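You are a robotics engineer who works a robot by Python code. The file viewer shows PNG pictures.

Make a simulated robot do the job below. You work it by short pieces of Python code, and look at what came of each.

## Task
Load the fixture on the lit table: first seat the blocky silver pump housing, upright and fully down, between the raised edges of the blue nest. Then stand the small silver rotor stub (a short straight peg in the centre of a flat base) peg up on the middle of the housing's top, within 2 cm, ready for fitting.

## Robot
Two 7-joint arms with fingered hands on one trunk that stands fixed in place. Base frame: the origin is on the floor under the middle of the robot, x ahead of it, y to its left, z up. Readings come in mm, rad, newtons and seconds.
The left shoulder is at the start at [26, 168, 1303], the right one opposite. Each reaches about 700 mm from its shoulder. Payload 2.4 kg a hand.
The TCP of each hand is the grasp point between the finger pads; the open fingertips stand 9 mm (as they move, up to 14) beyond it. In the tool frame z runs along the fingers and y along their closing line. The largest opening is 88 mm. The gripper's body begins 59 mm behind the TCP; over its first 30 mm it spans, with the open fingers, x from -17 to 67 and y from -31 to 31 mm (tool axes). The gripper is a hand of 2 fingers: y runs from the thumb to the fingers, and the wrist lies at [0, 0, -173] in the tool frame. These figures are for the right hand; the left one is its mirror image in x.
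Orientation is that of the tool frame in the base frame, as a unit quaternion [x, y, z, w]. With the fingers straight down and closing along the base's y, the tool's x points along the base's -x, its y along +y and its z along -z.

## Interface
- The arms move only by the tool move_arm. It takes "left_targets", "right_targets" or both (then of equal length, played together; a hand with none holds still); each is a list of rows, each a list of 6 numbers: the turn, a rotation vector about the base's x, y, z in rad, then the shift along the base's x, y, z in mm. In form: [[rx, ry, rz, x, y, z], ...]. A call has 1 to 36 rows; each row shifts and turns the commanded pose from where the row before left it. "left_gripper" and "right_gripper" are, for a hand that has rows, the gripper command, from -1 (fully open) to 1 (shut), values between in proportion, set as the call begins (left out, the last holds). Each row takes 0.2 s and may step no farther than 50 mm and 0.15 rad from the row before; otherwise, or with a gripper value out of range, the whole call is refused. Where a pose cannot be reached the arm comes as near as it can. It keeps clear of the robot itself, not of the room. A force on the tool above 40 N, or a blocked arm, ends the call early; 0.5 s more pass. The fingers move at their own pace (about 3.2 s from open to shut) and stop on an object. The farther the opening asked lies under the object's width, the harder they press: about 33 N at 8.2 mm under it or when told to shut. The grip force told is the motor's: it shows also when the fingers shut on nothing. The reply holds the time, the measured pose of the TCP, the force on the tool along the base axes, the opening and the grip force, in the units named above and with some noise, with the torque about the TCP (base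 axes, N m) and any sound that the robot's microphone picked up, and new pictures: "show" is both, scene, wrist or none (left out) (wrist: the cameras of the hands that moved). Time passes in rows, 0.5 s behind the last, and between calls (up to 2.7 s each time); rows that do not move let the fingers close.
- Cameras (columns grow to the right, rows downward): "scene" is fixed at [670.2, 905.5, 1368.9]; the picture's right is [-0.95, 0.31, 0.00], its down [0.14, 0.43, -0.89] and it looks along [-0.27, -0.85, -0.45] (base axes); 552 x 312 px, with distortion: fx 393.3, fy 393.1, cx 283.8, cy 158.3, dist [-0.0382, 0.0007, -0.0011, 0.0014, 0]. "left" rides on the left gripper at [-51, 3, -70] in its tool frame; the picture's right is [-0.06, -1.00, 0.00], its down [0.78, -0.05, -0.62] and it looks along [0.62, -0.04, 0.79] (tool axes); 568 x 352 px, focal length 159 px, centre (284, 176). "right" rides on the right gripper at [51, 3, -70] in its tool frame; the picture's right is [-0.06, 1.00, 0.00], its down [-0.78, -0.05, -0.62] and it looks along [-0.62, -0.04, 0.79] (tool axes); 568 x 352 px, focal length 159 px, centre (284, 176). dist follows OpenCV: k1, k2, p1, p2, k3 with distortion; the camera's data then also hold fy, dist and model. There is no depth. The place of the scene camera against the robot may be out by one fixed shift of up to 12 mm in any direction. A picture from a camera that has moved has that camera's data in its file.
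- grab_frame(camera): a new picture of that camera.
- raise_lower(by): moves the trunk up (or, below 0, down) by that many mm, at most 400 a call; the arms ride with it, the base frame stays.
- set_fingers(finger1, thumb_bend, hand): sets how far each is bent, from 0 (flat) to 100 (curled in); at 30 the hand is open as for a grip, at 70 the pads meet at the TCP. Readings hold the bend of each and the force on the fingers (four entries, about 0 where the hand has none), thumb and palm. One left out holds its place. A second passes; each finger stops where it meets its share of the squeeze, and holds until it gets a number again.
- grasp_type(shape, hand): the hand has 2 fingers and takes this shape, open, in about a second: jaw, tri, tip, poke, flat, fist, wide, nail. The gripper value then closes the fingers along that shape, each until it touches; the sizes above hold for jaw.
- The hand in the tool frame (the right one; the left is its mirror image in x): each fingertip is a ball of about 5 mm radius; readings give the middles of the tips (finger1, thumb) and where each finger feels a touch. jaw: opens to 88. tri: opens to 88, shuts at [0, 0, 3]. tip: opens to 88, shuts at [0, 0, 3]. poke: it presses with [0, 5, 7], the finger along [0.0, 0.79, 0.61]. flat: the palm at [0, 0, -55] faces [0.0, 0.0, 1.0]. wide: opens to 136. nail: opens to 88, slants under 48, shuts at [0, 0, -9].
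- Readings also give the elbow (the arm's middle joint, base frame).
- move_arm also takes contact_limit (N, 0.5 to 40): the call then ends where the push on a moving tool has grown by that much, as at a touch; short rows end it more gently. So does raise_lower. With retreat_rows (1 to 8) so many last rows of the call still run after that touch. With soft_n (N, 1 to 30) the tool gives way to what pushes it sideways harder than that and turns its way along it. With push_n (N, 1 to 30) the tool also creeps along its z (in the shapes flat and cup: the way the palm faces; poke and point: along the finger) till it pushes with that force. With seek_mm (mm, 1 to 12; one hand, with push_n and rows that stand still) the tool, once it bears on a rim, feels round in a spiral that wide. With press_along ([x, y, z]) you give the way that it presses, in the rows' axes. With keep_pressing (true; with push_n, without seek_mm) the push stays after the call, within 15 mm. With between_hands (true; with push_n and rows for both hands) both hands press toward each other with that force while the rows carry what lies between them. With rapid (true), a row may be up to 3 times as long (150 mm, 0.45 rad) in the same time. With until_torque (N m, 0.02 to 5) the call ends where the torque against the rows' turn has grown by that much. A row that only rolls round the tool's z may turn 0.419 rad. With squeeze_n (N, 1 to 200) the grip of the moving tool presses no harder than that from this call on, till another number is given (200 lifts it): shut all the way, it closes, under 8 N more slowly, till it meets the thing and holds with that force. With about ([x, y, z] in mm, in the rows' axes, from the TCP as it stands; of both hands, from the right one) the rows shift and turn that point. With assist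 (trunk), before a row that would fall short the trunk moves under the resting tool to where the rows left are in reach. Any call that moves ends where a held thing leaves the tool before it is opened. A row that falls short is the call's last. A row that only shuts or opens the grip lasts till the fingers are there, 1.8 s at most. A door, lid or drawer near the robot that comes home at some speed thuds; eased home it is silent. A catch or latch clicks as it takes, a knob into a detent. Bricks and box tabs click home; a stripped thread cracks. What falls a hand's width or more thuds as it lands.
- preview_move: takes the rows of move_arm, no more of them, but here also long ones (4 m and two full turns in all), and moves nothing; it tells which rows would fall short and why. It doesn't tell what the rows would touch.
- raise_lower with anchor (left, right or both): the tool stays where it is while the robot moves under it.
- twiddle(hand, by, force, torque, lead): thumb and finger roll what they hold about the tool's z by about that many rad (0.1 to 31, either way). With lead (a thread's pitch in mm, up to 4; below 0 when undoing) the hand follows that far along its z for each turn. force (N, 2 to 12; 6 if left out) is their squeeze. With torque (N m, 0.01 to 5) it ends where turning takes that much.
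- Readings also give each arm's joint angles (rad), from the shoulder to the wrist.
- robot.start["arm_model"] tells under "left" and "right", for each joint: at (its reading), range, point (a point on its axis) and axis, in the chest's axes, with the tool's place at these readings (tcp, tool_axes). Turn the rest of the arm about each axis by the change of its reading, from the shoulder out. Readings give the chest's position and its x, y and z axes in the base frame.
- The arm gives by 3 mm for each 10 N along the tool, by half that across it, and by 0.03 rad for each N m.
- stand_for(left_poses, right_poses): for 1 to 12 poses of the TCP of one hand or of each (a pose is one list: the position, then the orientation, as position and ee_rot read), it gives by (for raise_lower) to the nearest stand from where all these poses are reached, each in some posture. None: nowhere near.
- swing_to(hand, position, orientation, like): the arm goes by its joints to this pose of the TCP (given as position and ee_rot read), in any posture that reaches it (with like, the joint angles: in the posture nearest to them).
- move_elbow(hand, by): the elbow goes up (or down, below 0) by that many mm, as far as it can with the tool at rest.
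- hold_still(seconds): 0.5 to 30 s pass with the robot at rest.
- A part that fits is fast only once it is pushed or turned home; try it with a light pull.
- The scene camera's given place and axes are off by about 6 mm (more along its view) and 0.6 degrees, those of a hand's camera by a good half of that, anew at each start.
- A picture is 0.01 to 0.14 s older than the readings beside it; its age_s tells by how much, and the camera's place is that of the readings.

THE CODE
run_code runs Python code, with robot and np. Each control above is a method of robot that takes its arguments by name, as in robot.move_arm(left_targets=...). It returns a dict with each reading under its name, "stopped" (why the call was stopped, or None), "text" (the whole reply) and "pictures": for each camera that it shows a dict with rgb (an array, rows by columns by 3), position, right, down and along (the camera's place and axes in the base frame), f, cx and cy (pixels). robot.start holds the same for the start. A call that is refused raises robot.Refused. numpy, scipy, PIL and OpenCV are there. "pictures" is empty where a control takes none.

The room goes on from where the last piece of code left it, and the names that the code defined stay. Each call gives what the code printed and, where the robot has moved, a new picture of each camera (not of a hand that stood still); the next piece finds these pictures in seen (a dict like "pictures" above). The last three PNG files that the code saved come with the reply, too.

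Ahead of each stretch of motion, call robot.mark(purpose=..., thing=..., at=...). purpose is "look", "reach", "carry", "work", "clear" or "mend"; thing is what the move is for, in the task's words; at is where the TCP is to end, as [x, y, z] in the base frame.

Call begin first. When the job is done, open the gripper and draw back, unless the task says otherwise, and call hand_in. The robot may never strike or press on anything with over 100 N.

Request:
begin()

```text
The code runs in /workdir/runs/start0.
clock: 0.0
left_position: [279.0, 338.8, 1230.8]
left_ee_rot: [0.0, 1.0, 0.0, -0.001]
left_wrist_force: [-0.2, -0.1, 0.1]
left_ft_torque: [-0.01, 0.0, 0.0]
left_finger_gap: 88.1
left_grip_force: 0.1
left_shape: jaw
left_bend: [30.0, 30.0]
left_finger forces: [0.0, 0.0, 0.1, 0.1, 0.0, 0.0]
left_fingertips: [[-0.5, 48.9, 3.7], [-0.1, -49.4, 2.6]]
left_joint angles: [0.913, 1.47, -0.436, 2.046, 1.73, -2.004, 2.143]
left_elbow: [73.8, 435.5, 1297.8]
right_position: [357.3, 15.8, 1176.5]
right_ee_rot: [0.0, 1.0, -0.001, 0.0]
right_wrist_force: [-0.1, 0.3, 0.4]
right_ft_torque: [-0.01, 0.0, 0.0]
right_finger_gap: 88.0
right_grip_force: 0.2
right_shape: jaw
right_bend: [30.0, 30.0]
right_finger forces: [0.0, 0.0, 0.0, 0.0, 0.0, 0.0]
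right_fingertips: [[0.1, 49.4, 4.2], [-0.9, -48.9, 2.9]]
right_joint angles: [1.342, 0.234, -1.094, 1.738, 1.377, -2.012, -0.169]
right_elbow: [288.2, -209.0, 1249.4]
trunk travel left (down, up): [-532.0, 318.0]
chest position: [9.2, 2.2, 1302.7]
chest axes: [[0.9997, -0.0003, -0.0254], [0.0002, 1.0, -0.0015], [0.0254, 0.0015, 0.9997]]
at 0 s; pictures: scene, right, left
```

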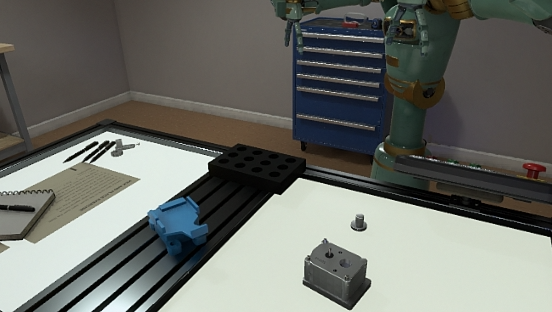

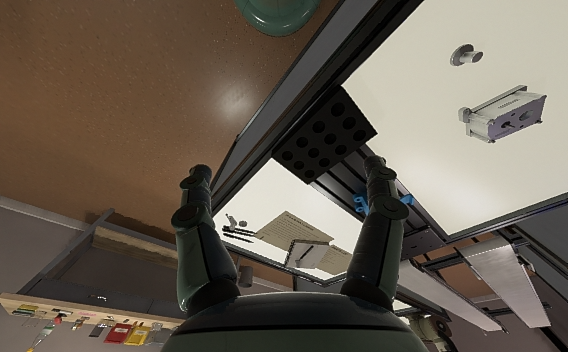

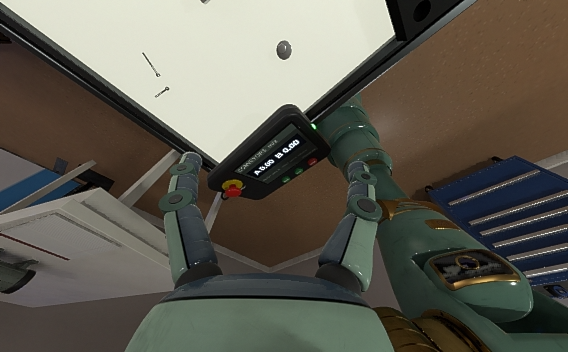

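```python
import numpy as np, cv2
from PIL import Image
S=robot.start
print(S.keys())
for k,p in S['pictures'].items():
    print(k,{a:(b if a!='rgb' else b.shape) for a,b in p.items()})
print(S['arm_model'])
def crop(p,box,s,name):
    im=Image.fromarray(p['rgb'] if isinstance(p,dict) else p).crop(box)
    im=im.resize((im.width*s,im.height*s),Image.BICUBIC); im.save(name)
P=S['pictures']
crop(P['scene'],(0,0,552,312),3,'a.png')
crop(P['scene'],(130,180,230,270),10,'b.png')
crop(P['scene'],(290,200,390,312),9,'c.png')
```

```text
dict_keys(['stopped', 'text', 'clock', 'left_position', 'left_ee_rot', 'left_wrist_force', 'left_ft_torque', 'left_finger_gap', 'left_grip_force', 'left_shape', 'left_bend', 'left_finger forces', 'left_fingertips', 'left_joint angles', 'left_elbow', 'right_position', 'right_ee_rot', 'right_wrist_force', 'right_ft_torque', 'right_finger_gap', 'right_grip_force', 'right_shape', 'right_bend', 'right_finger forces', 'right_fingertips', 'right_joint angles', 'right_elbow', 'trunk travel left (down, up)', 'chest position', 'chest axes', 'pictures', 'arm_model'])
scene {'position': array([ 670.2,  905.5, 1368.9]), 'right': array([-0.9517,  0.3071,  0.    ]), 'down': array([ 0.1391,  0.4312, -0.8915]), 'along': array([-0.2737, -0.8484, -0.4531]), 'f': 393.3, 'cx': 283.8, 'cy': 158.3, 'fy': 393.1, 'dist': array([-0.0382,  0.0007, -0.0011,  0.0014,  0.    ]), 'model': 'radial', 'age_s': 0.057, 'rgb': (312, 552, 3)}
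right {'position': array([ 306.9,   18.8, 1247.7]), 'right': array([ 0.061 ,  0.9981, -0.0014]), 'down': array([ 0.7848, -0.0471,  0.6179]), 'along': array([ 0.6168, -0.0388, -0.7862]), 'f': 159.2, 'cx': 284.0, 'cy': 176.0, 'age_s': 0.022, 'rgb': (352, 568, 3)}
left {'position': array([ 330.1,  342.5, 1302. ]), 'right': array([ 0.0625, -0.9981, -0.    ]), 'down': array([-0.7832, -0.0491,  0.6199]), 'along': array([-0.6186, -0.0387, -0.7847]), 'f': 159.2, 'cx': 284.0, 'cy': 176.0, 'age_s': 0.044, 'rgb': (352, 568, 3)}
{'left': {'at': [0.91351, 1.47009, -0.43616, 2.04465, 1.72945, -2.00434, 2.14344], 'range': [[-1.15192, 2.96706], [-0.40143, 2.56563], [-2.56563, 2.56563], [0.03491, 2.51327], [-2.86234, 2.86234], [-2.00713, 2.00713], [-3.00197, 3.00197]], 'point': [[16.2, 101.7, 0.5], [16.2, 165.8, 0.6], [22.7, 246.5, -4.3], [62.1, 433.7, -2.8], [135.2, 418.1, 36.6], [262.7, 334.5, 111.2], [264.2, 334.7, 56.2]], 'axis': [[0.0, -1.0, -0.0015], [0.6087, -0.0012, 0.7934], [-0.0797, -0.995, 0.0597], [0.4583, -0.0898, -0.8843], [-0.7513, 0.4925, -0.4393], [-0.5414, -0.8406, -0.0166], [-0.027, -0.0024, 0.9996]], 'slides': [False, False, False, False, False, False, False], 'tcp': [267.4, 334.9, -61.8], 'tool_axes': [[-0.9996, -0.0003, -0.027], [-0.0004, 1.0, 0.0024], [0.027, 0.0024, -0.9996]]}, 'right': {'at': [1.34251, 0.23387, -1.09485, 1.73905, 1.37654, -2.01271, -0.16947], 'range': [[-1.15192, 2.96706], [-0.40143, 2.56563], [-2.56563, 2.56563], [0.03491, 2.51327], [-2.86234, 2.86234], [-2.00713, 2.00713], [-3.00197, 3.00197]], 'point': [[16.3, -105.7, 0.2], [16.3, -169.8, 0.1], [93.2, -188.6, -17.6], [281.0, -208.7, -47.8], [319.2, -139.8, -17.3], [343.0, 11.4, 56.2], [344.5, 11.4, 1.2]], 'axis': [[0.0, -1.0, -0.0015], [-0.2234, 0.0015, -0.9747], [0.9482, -0.2314, -0.2177], [0.0951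, -0.447, 0.8894], [0.14, 0.8906, 0.4326], [0.9854, -0.1681, 0.0271], [0.0277, 0.0011, -0.9996]], 'slides': [False, False, False, False, False, False, False], 'tcp': [347.8, 11.5, -116.8], 'tool_axes': [[-0.9996, -0.0006, -0.0277], [-0.0007, 1.0, 0.0011], [0.0277, 0.0011, -0.9996]]}}
at 0 s; pictures: a.png, b.png, c.png
```

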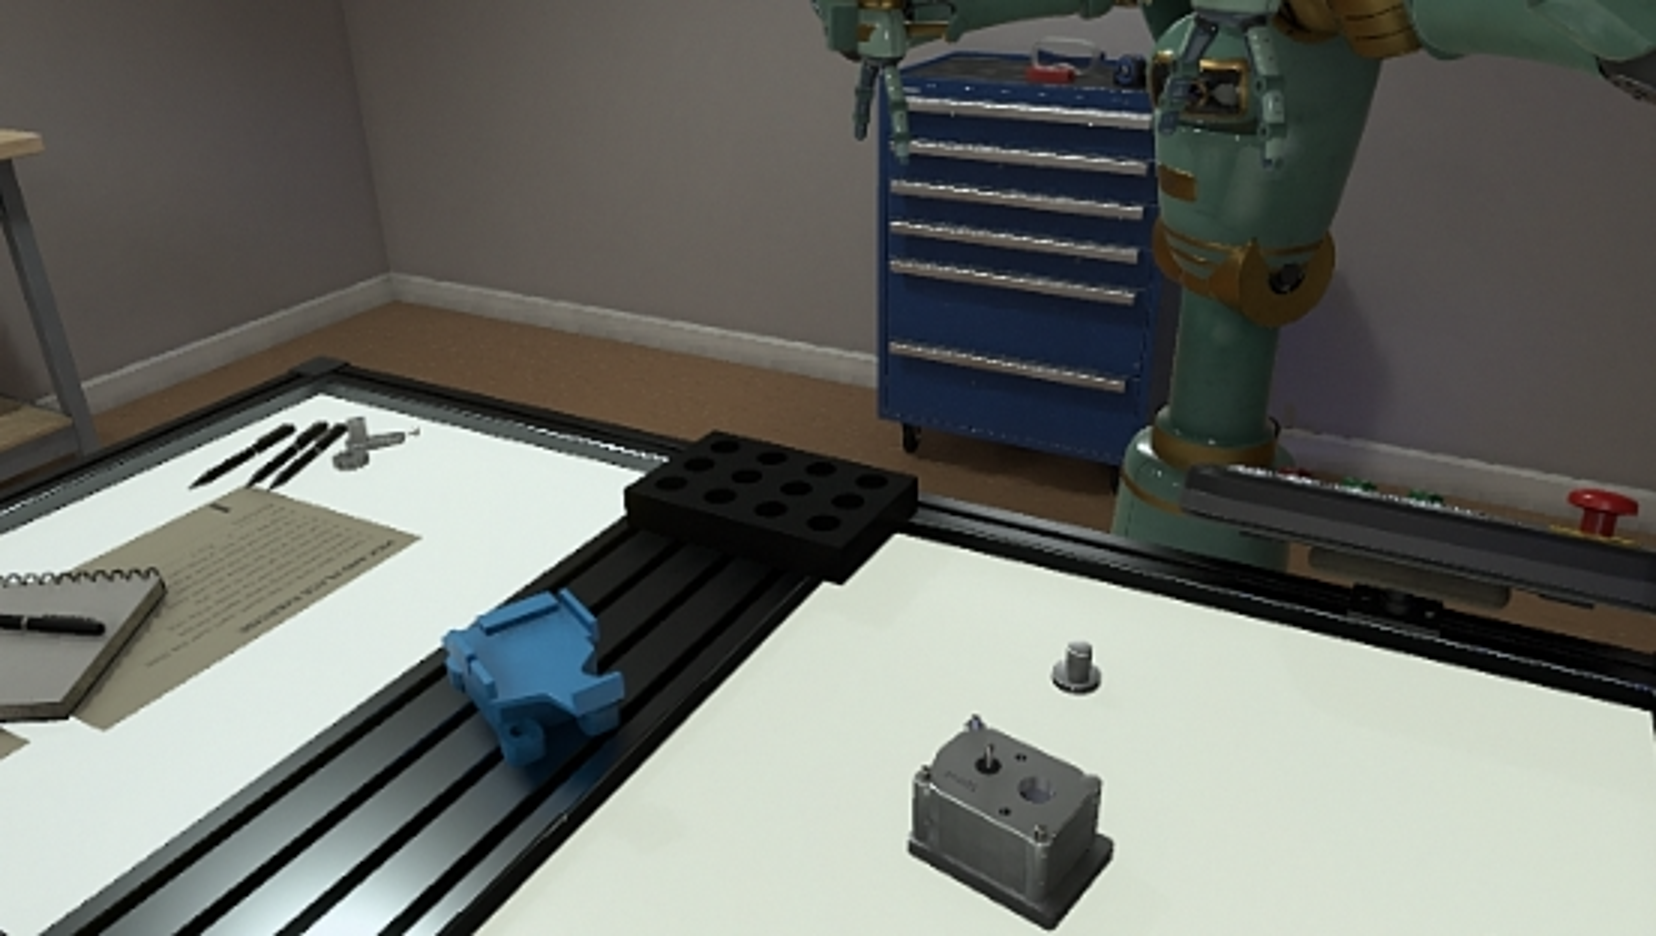

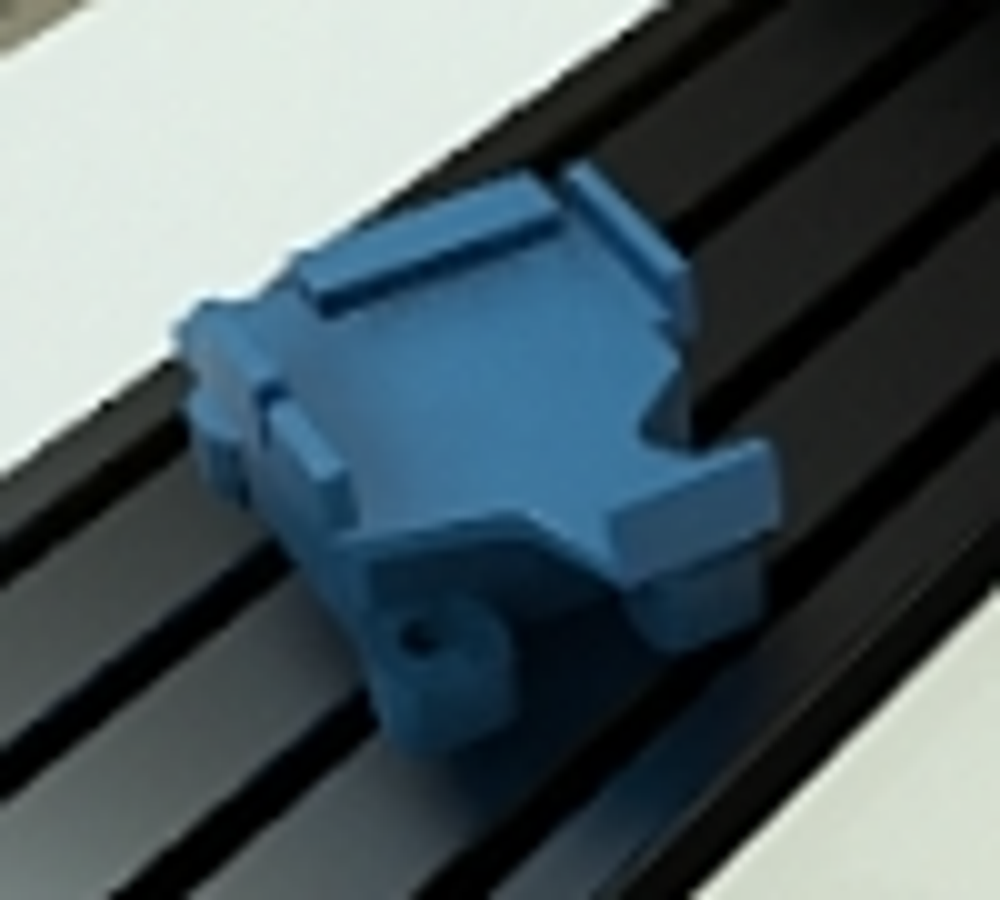

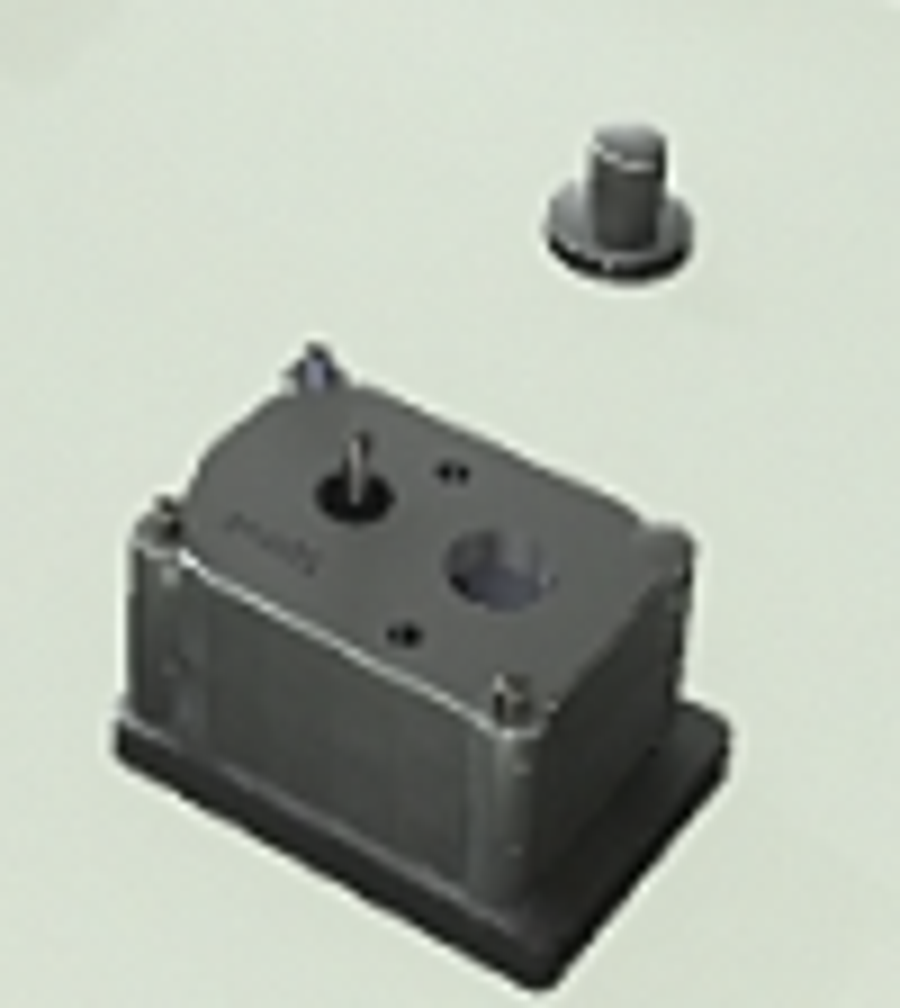

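```python
def grab(cam,n=6):
    ps=[]
    for i in range(n):
        r=robot.grab_frame(camera=cam)
        p=r['pictures'][cam] if 'pictures' in r else r
        ps.append(p)
    q=dict(ps[-1]); q['rgbf']=np.mean([p['rgb'].astype(float) for p in ps],0); q['rgb']=q['rgbf'].round().astype(np.uint8)
    for k in ['position','right','down','along']:
        q[k]=np.mean([p[k] for p in ps],0)
    return q
s0=grab('scene');r0=grab('right');l0=grab('left')
print({k:v for k,v in r0.items() if not k.startswith('rgb')})
crop(r0,(430,30,568,160),8,'a.png')
crop(r0,(0,0,568,352),3,'b.png')
crop(l0,(0,0,568,352),3,'c.png')
```

```text
{'position': array([ 306.9,   18.8, 1247.7]), 'right': array([ 0.061 ,  0.9981, -0.0014]), 'down': array([ 0.7848, -0.0471,  0.6179]), 'along': array([ 0.6168, -0.0388, -0.7862]), 'f': 159.2, 'cx': 284.0, 'cy': 176.0, 'age_s': 0.022}
at 0 s; pictures: a.png, b.png, c.png
```

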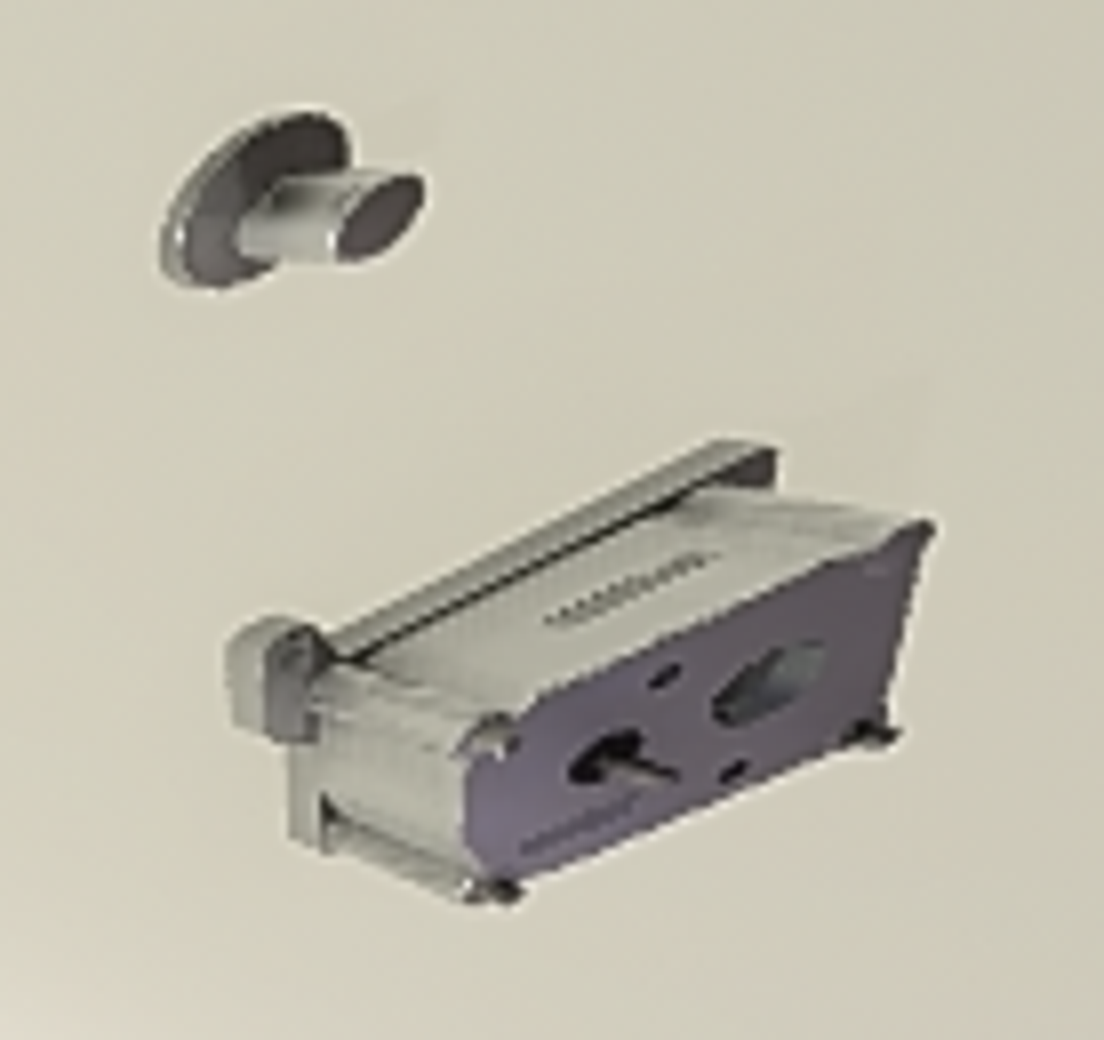

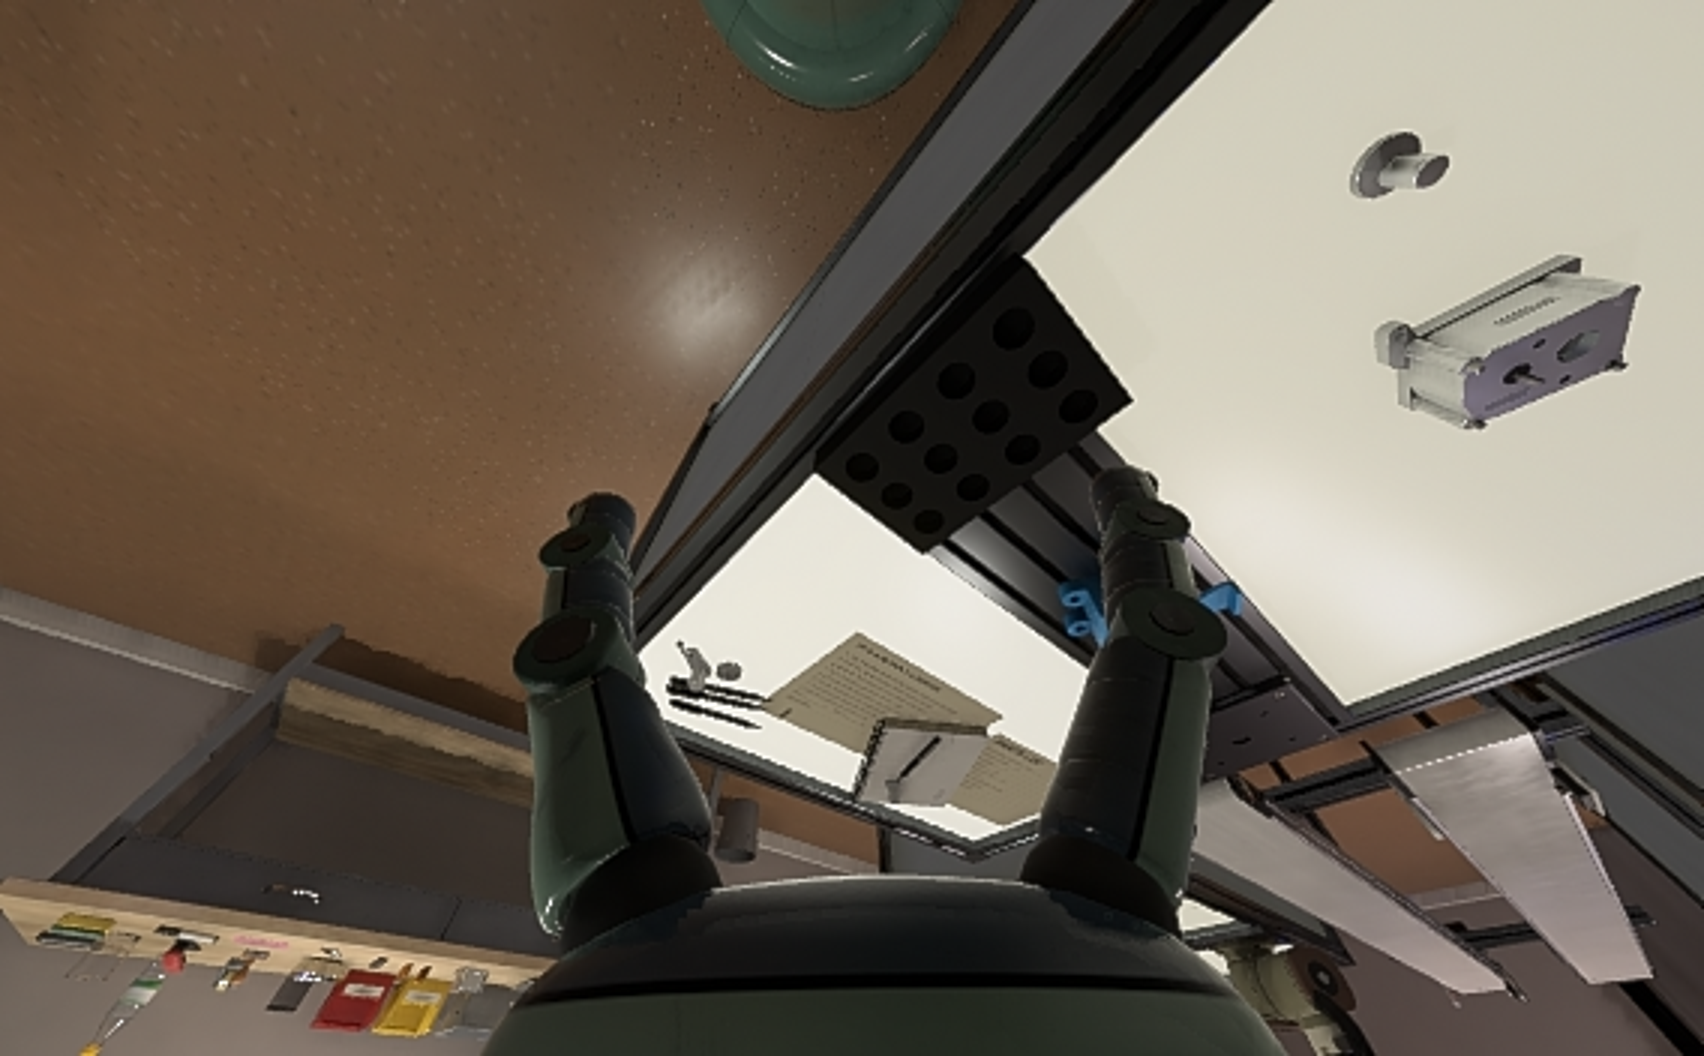

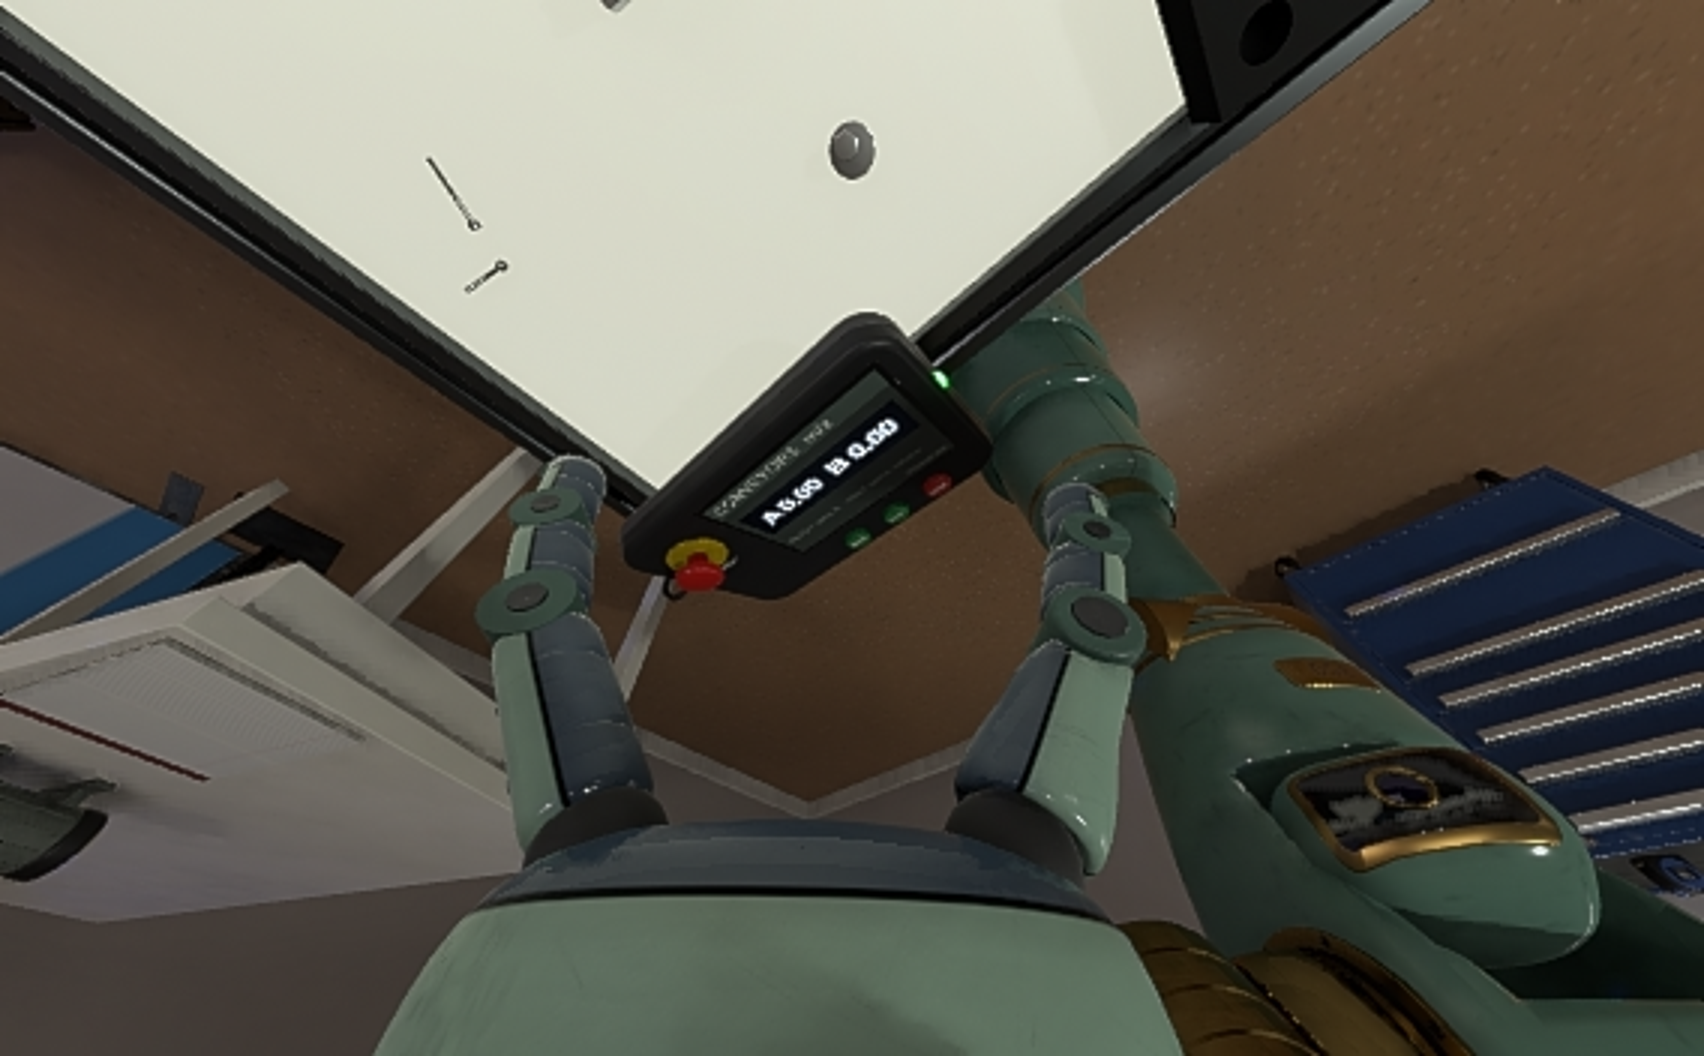

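```python
def ray(p,u,v):
    if 'dist' in p and p['dist'] is not None:
        K=np.array([[p['f'],0,p['cx']],[0,p.get('fy',p['f']),p['cy']],[0,0,1]])
        x,y=cv2.undistortPoints(np.array([[[u,v]]],float),K,np.array(p['dist']))[0,0]
    else: x,y=(u-p['cx'])/p['f'],(v-p['cy'])/p['f']
    d=x*np.array(p['right'])+y*np.array(p['down'])+np.array(p['along'])
    return np.array(p['position'],float),d/np.linalg.norm(d)
def proj(p,X):
    X=np.atleast_2d(X)-p['position']
    x=X@p['right']/(X@p['along']);y=X@p['down']/(X@p['along'])
    if 'dist' in p and p['dist'] is not None:
        k1,k2,p1,p2,k3=p['dist'];r2=x*x+y*y;f=1+k1*r2+k2*r2**2+k3*r2**3
        x,y=x*f+2*p1*x*y+p2*(r2+2*x*x),y*f+p1*(r2+2*y*y)+2*p2*x*y
    return np.c_[x*p['f']+p['cx'],y*p.get('fy',p['f'])+p['cy']]
def tri(*rs):
    A=np.zeros((3,3));b=np.zeros(3)
    for o,d in rs:
        M=np.eye(3)-np.outer(d,d);A+=M;b+=M@o
    X=np.linalg.solve(A,b)
    return X,[float(np.linalg.norm(np.cross(X-o,d))) for o,d in rs]
def onz(p,u,v,z):
    o,d=ray(p,u,v);return o+d*(z-o[2])/d[2]
np.set_printoptions(precision=1,suppress=True)
sc=lambda X,Y:(290+X/9,200+Y/9)
rc=lambda X,Y:(430+X/8,30+Y/8)
F={'stubtop':((628,145),(381,217)),'stubbase':((619,222),(265,200)),'pintip':((360,435),(679,777)),'pinbase':((355,495),(606,757)),'bighole':((497,570),(768,684)),'h1':((452,472),(665,675)),'h2':((404,634),(734,772)),'A':((316,350),(505,737)),'B':((163,505),(512,890)),'C':((510,685),(888,735)),'D':((680,535),(925,528))}
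for k,(a,b) in F.items():
    print(k,*tri(ray(s0,*sc(*a)),ray(r0,*rc(*b))))
print(tri(ray(s0,*sc(628,145)),ray(r0,*rc(381,217)),ray(l0,846/3,144/3)))
print(tri(ray(r0,*rc(381,217)),ray(l0,846/3,144/3)))
print(tri(ray(r0,*rc(265,200)),ray(l0,852/3,150/3)))
# rack holes
for a,b in [((871,481),(1013,328)),((823,523),(1078,405)),((670,484),(928,521)),((722,446),(862,467))]:
    print(tri(ray(s0,a[0]/3,a[1]/3),ray(r0,b[0]/3,b[1]/3)))
crop(r0,(340,170,430,240),10,'a.png')
crop(s0,(130,180,230,270),10,'b.png')
crop(l0,(180,0,310,80),8,'c.png')
```

```text
stubtop [333.  342.3 915.1] [2.1133498653616742, 2.1133498653617697]
stubbase [330.4 337.9 890.7] [1.9860004982344948, 1.9860004982344623]
pintip [446.7 451.8 950.7] [1.4050962473216302, 1.4050962473216275]
pinbase [446.9 450.9 936.1] [1.776712758325302, 1.7767127583252682]
bighole [430.8 476.5 935.5] [1.8860499106579274, 1.8860499106579345]
h1 [427.1 450.1 935.5] [1.831109443578591, 1.8311094435785995]
h2 [453.1 486.4 935.7] [1.6764697589892963, 1.6764697589893094]
A [438.8 415.8 940.8] [0.9389566334035715, 0.9389566334037026]
B [481.6 447.7 940.5] [0.3608101142143095, 0.3608101142144366]
C [443.5 508.1 940.7] [1.467332690223098, 1.4673326902230592]
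D [396.5 479.9 936.8] [1.9822978678914127, 1.9822978678912964]
(array([333.3, 344.4, 915. ]), [2.2302519399017533, 2.9033318661262126, 2.0862390857754303])
(array([334.3, 346.5, 909.5]), [1.0324955464951076, 1.032495546495134])
(array([331.6, 342.5, 884.4]), [1.0444398666652064, 1.0444398666651966])
(array([398.3, 113. , 937.7]), [0.18497800819943308, 0.18497800819953264])
(array([453.3, 165.3, 936.4]), [0.4535187244160847, 0.45351872441590263])
(array([550.4,  65.8, 935. ]), [1.4607533633215466, 1.4607533633215222])
(array([495.7,  13.6, 936.5]), [2.3347064055402735, 2.3347064055401265])
at 0 s; pictures: a.png, b.png, c.png
```

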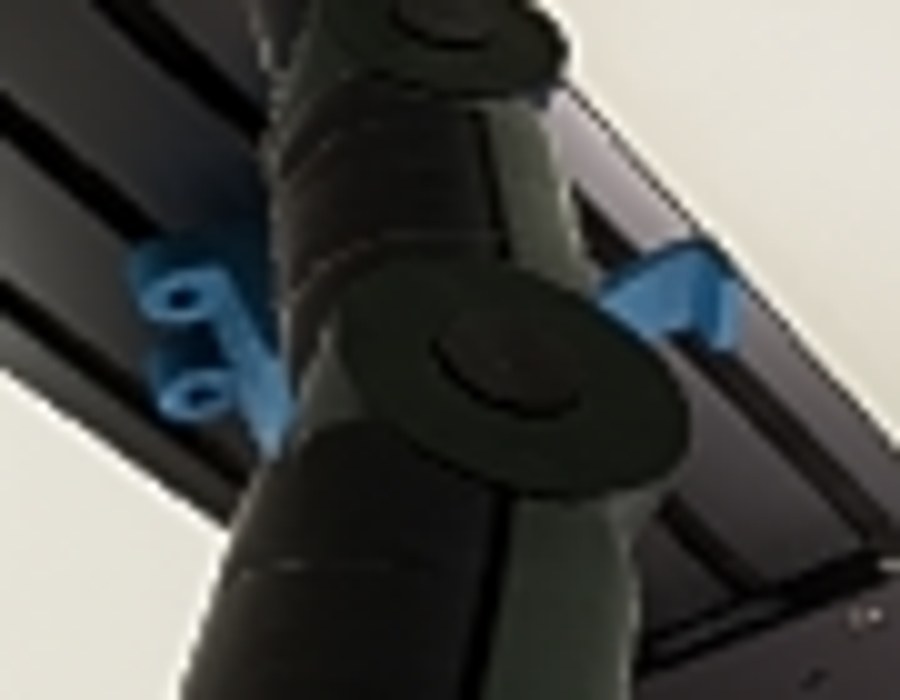

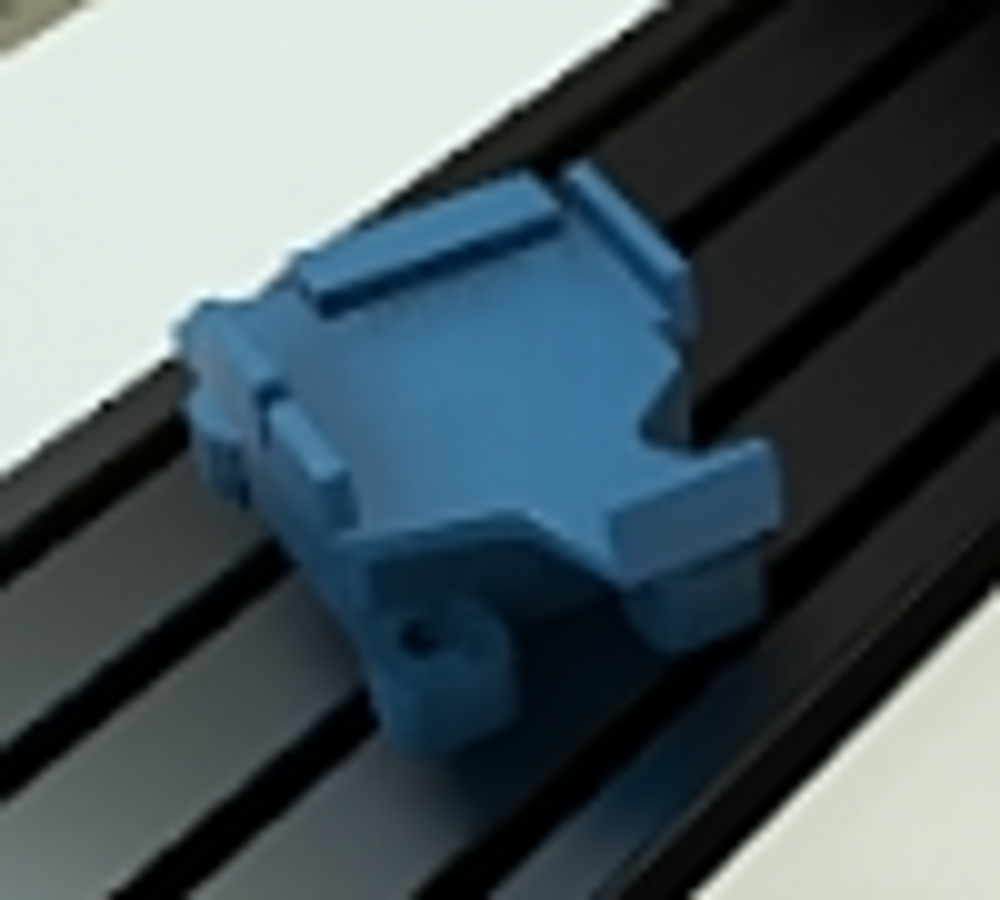

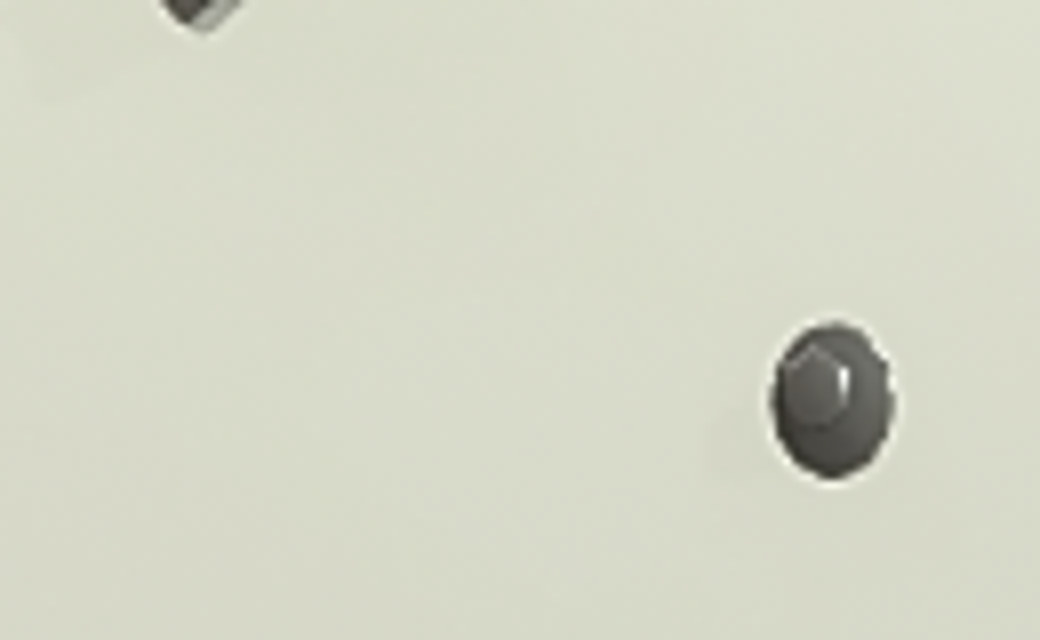

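```python
from PIL import ImageDraw
def rect(p,c,z,half=80,s=6,name=None,grid=10,ang=0):
    # top view: image up=+x, left=+y (rotated by ang)
    n=int(2*half*s)
    jj,ii=np.meshgrid(np.arange(n)+.5,np.arange(n)+.5)
    a=half-ii/s;b=half-jj/s
    ca,sa=np.cos(ang),np.sin(ang)
    X=np.stack([c[0]+a*ca-b*sa,c[1]+a*sa+b*ca,np.full_like(a,z)],-1).reshape(-1,3)
    uv=proj(p,X).reshape(n,n,2).astype(np.float32)-0.5
    im=cv2.remap(p['rgb'],uv[...,0],uv[...,1],cv2.INTER_CUBIC)
    im=Image.fromarray(im);d=ImageDraw.Draw(im)
    if grid:
        for g in range(-int(half//grid)*grid,int(half)+1,grid):
            t=(half-g)*s
            d.text((2,t-5),str(int(round(g+(c[0] if ang==0 else 0)))),fill=(255,0,0));d.text((t-8,2),str(int(round(g+(c[1] if ang==0 else 0)))),fill=(255,0,0))
            for h in range(-int(half//grid)*grid,int(half)+1,grid):
                t2=(half-h)*s; d.ellipse((t-1,t2-1,t+1,t2+1),fill=(255,60,0))
    if name: im.save(name)
    return im
for z in [900,920,940]: print(onz(s0,178,220,z))
# tab corner
print(tri(ray(s0,130+76.5,180+44),ray(r0,340+73,170+28.5)))
print(tri(ray(s0,130+61,180+52),ray(r0,340+72.5,170+35)))
rect(s0,(600,250),935,90,5,'a.png');rect(s0,(440,460),883,90,5,'b.png');rect(r0,(440,460),883,90,5,'c.png')
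```

```text
[674.7 223.7 900. ]
[674.5 252.8 920. ]
[674.3 281.9 940. ]
(array([627.9, 334.6, 958. ]), [0.4685617453678197, 0.4685617453678759])
(array([656.1, 346.6, 956. ]), [0.44843756469798124, 0.4484375646978995])
at 0 s; pictures: a.png, b.png, c.png
```

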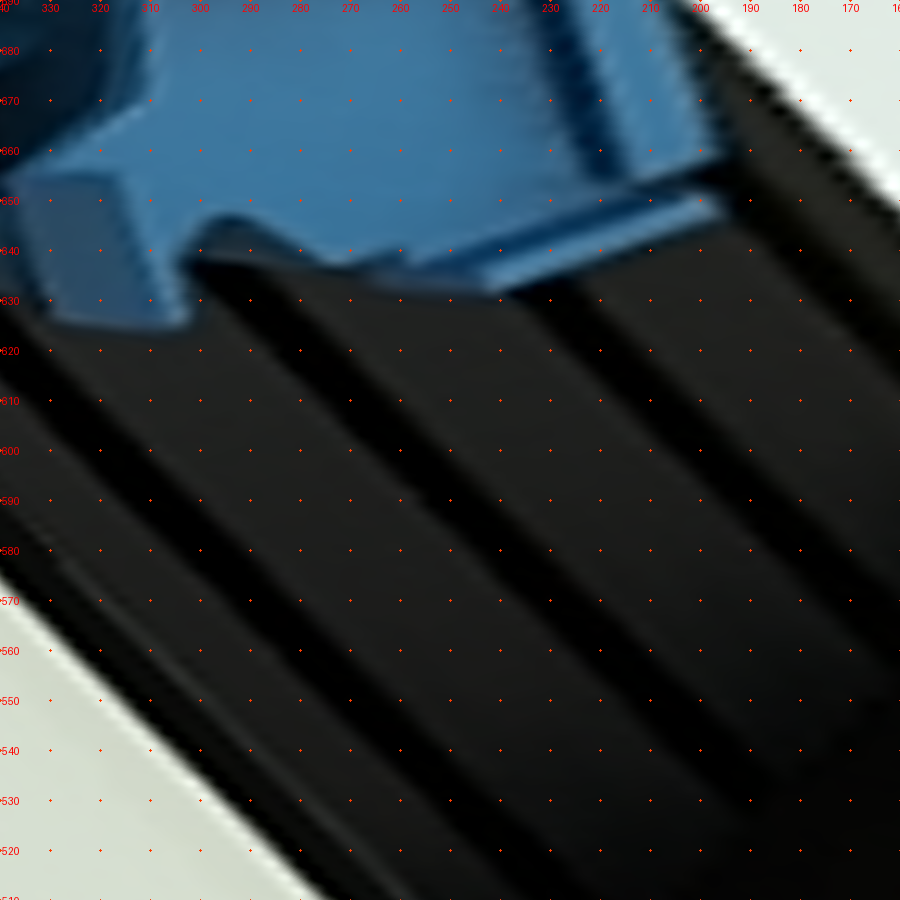

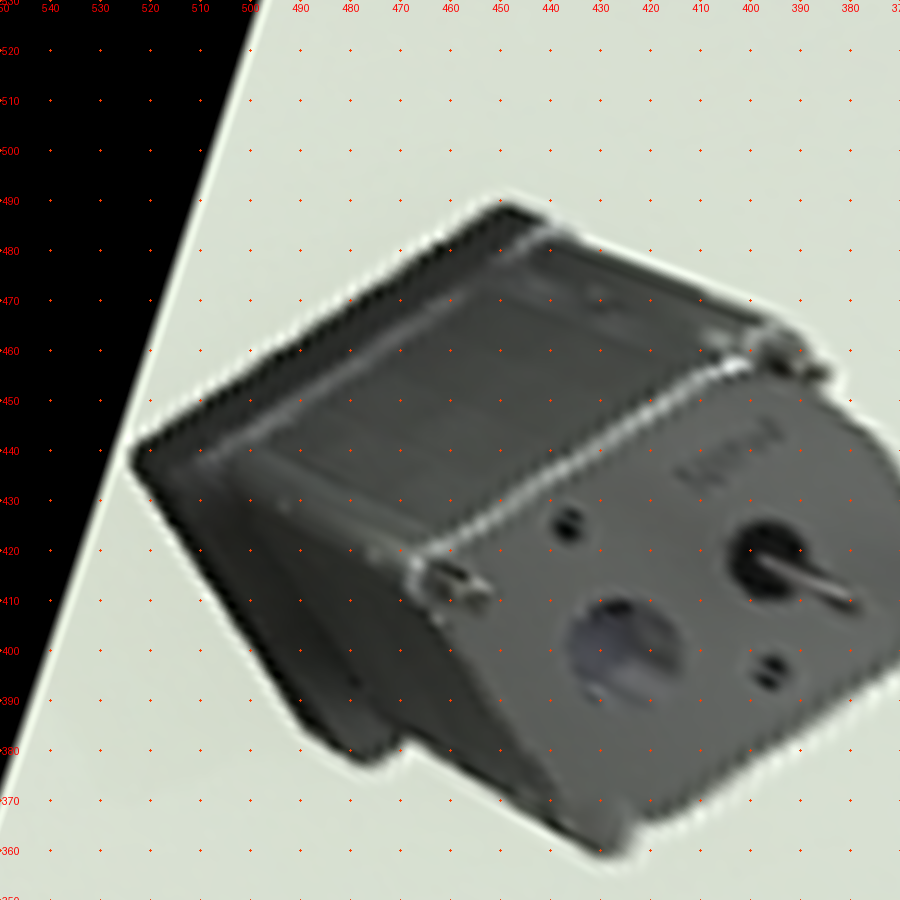

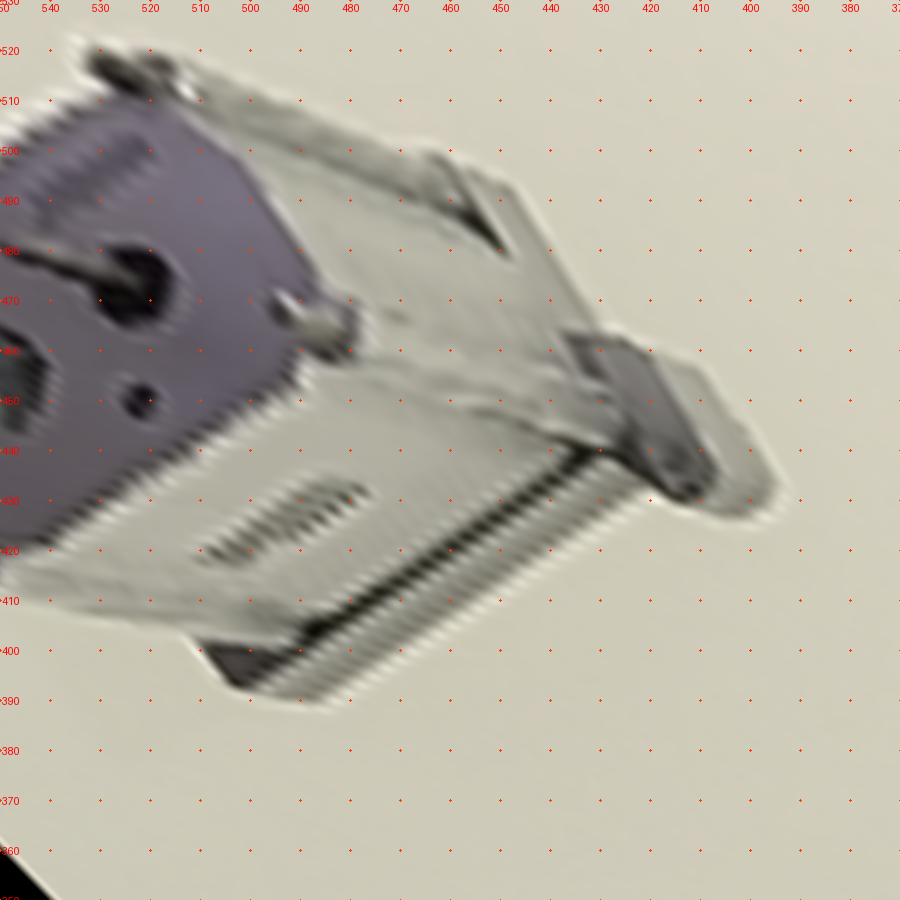

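```python
rect(s0,(670,290),945,80,6,'a.png');rect(s0,(670,290),953,80,6,'b.png');
a=rect(s0,(440,460),935.5,70,6);b=rect(r0,(440,460),935.5,70,6)
Image.fromarray(np.hstack([a,b])).save('c.png')
```

```text
at 0 s; pictures: a.png, b.png, c.png
```

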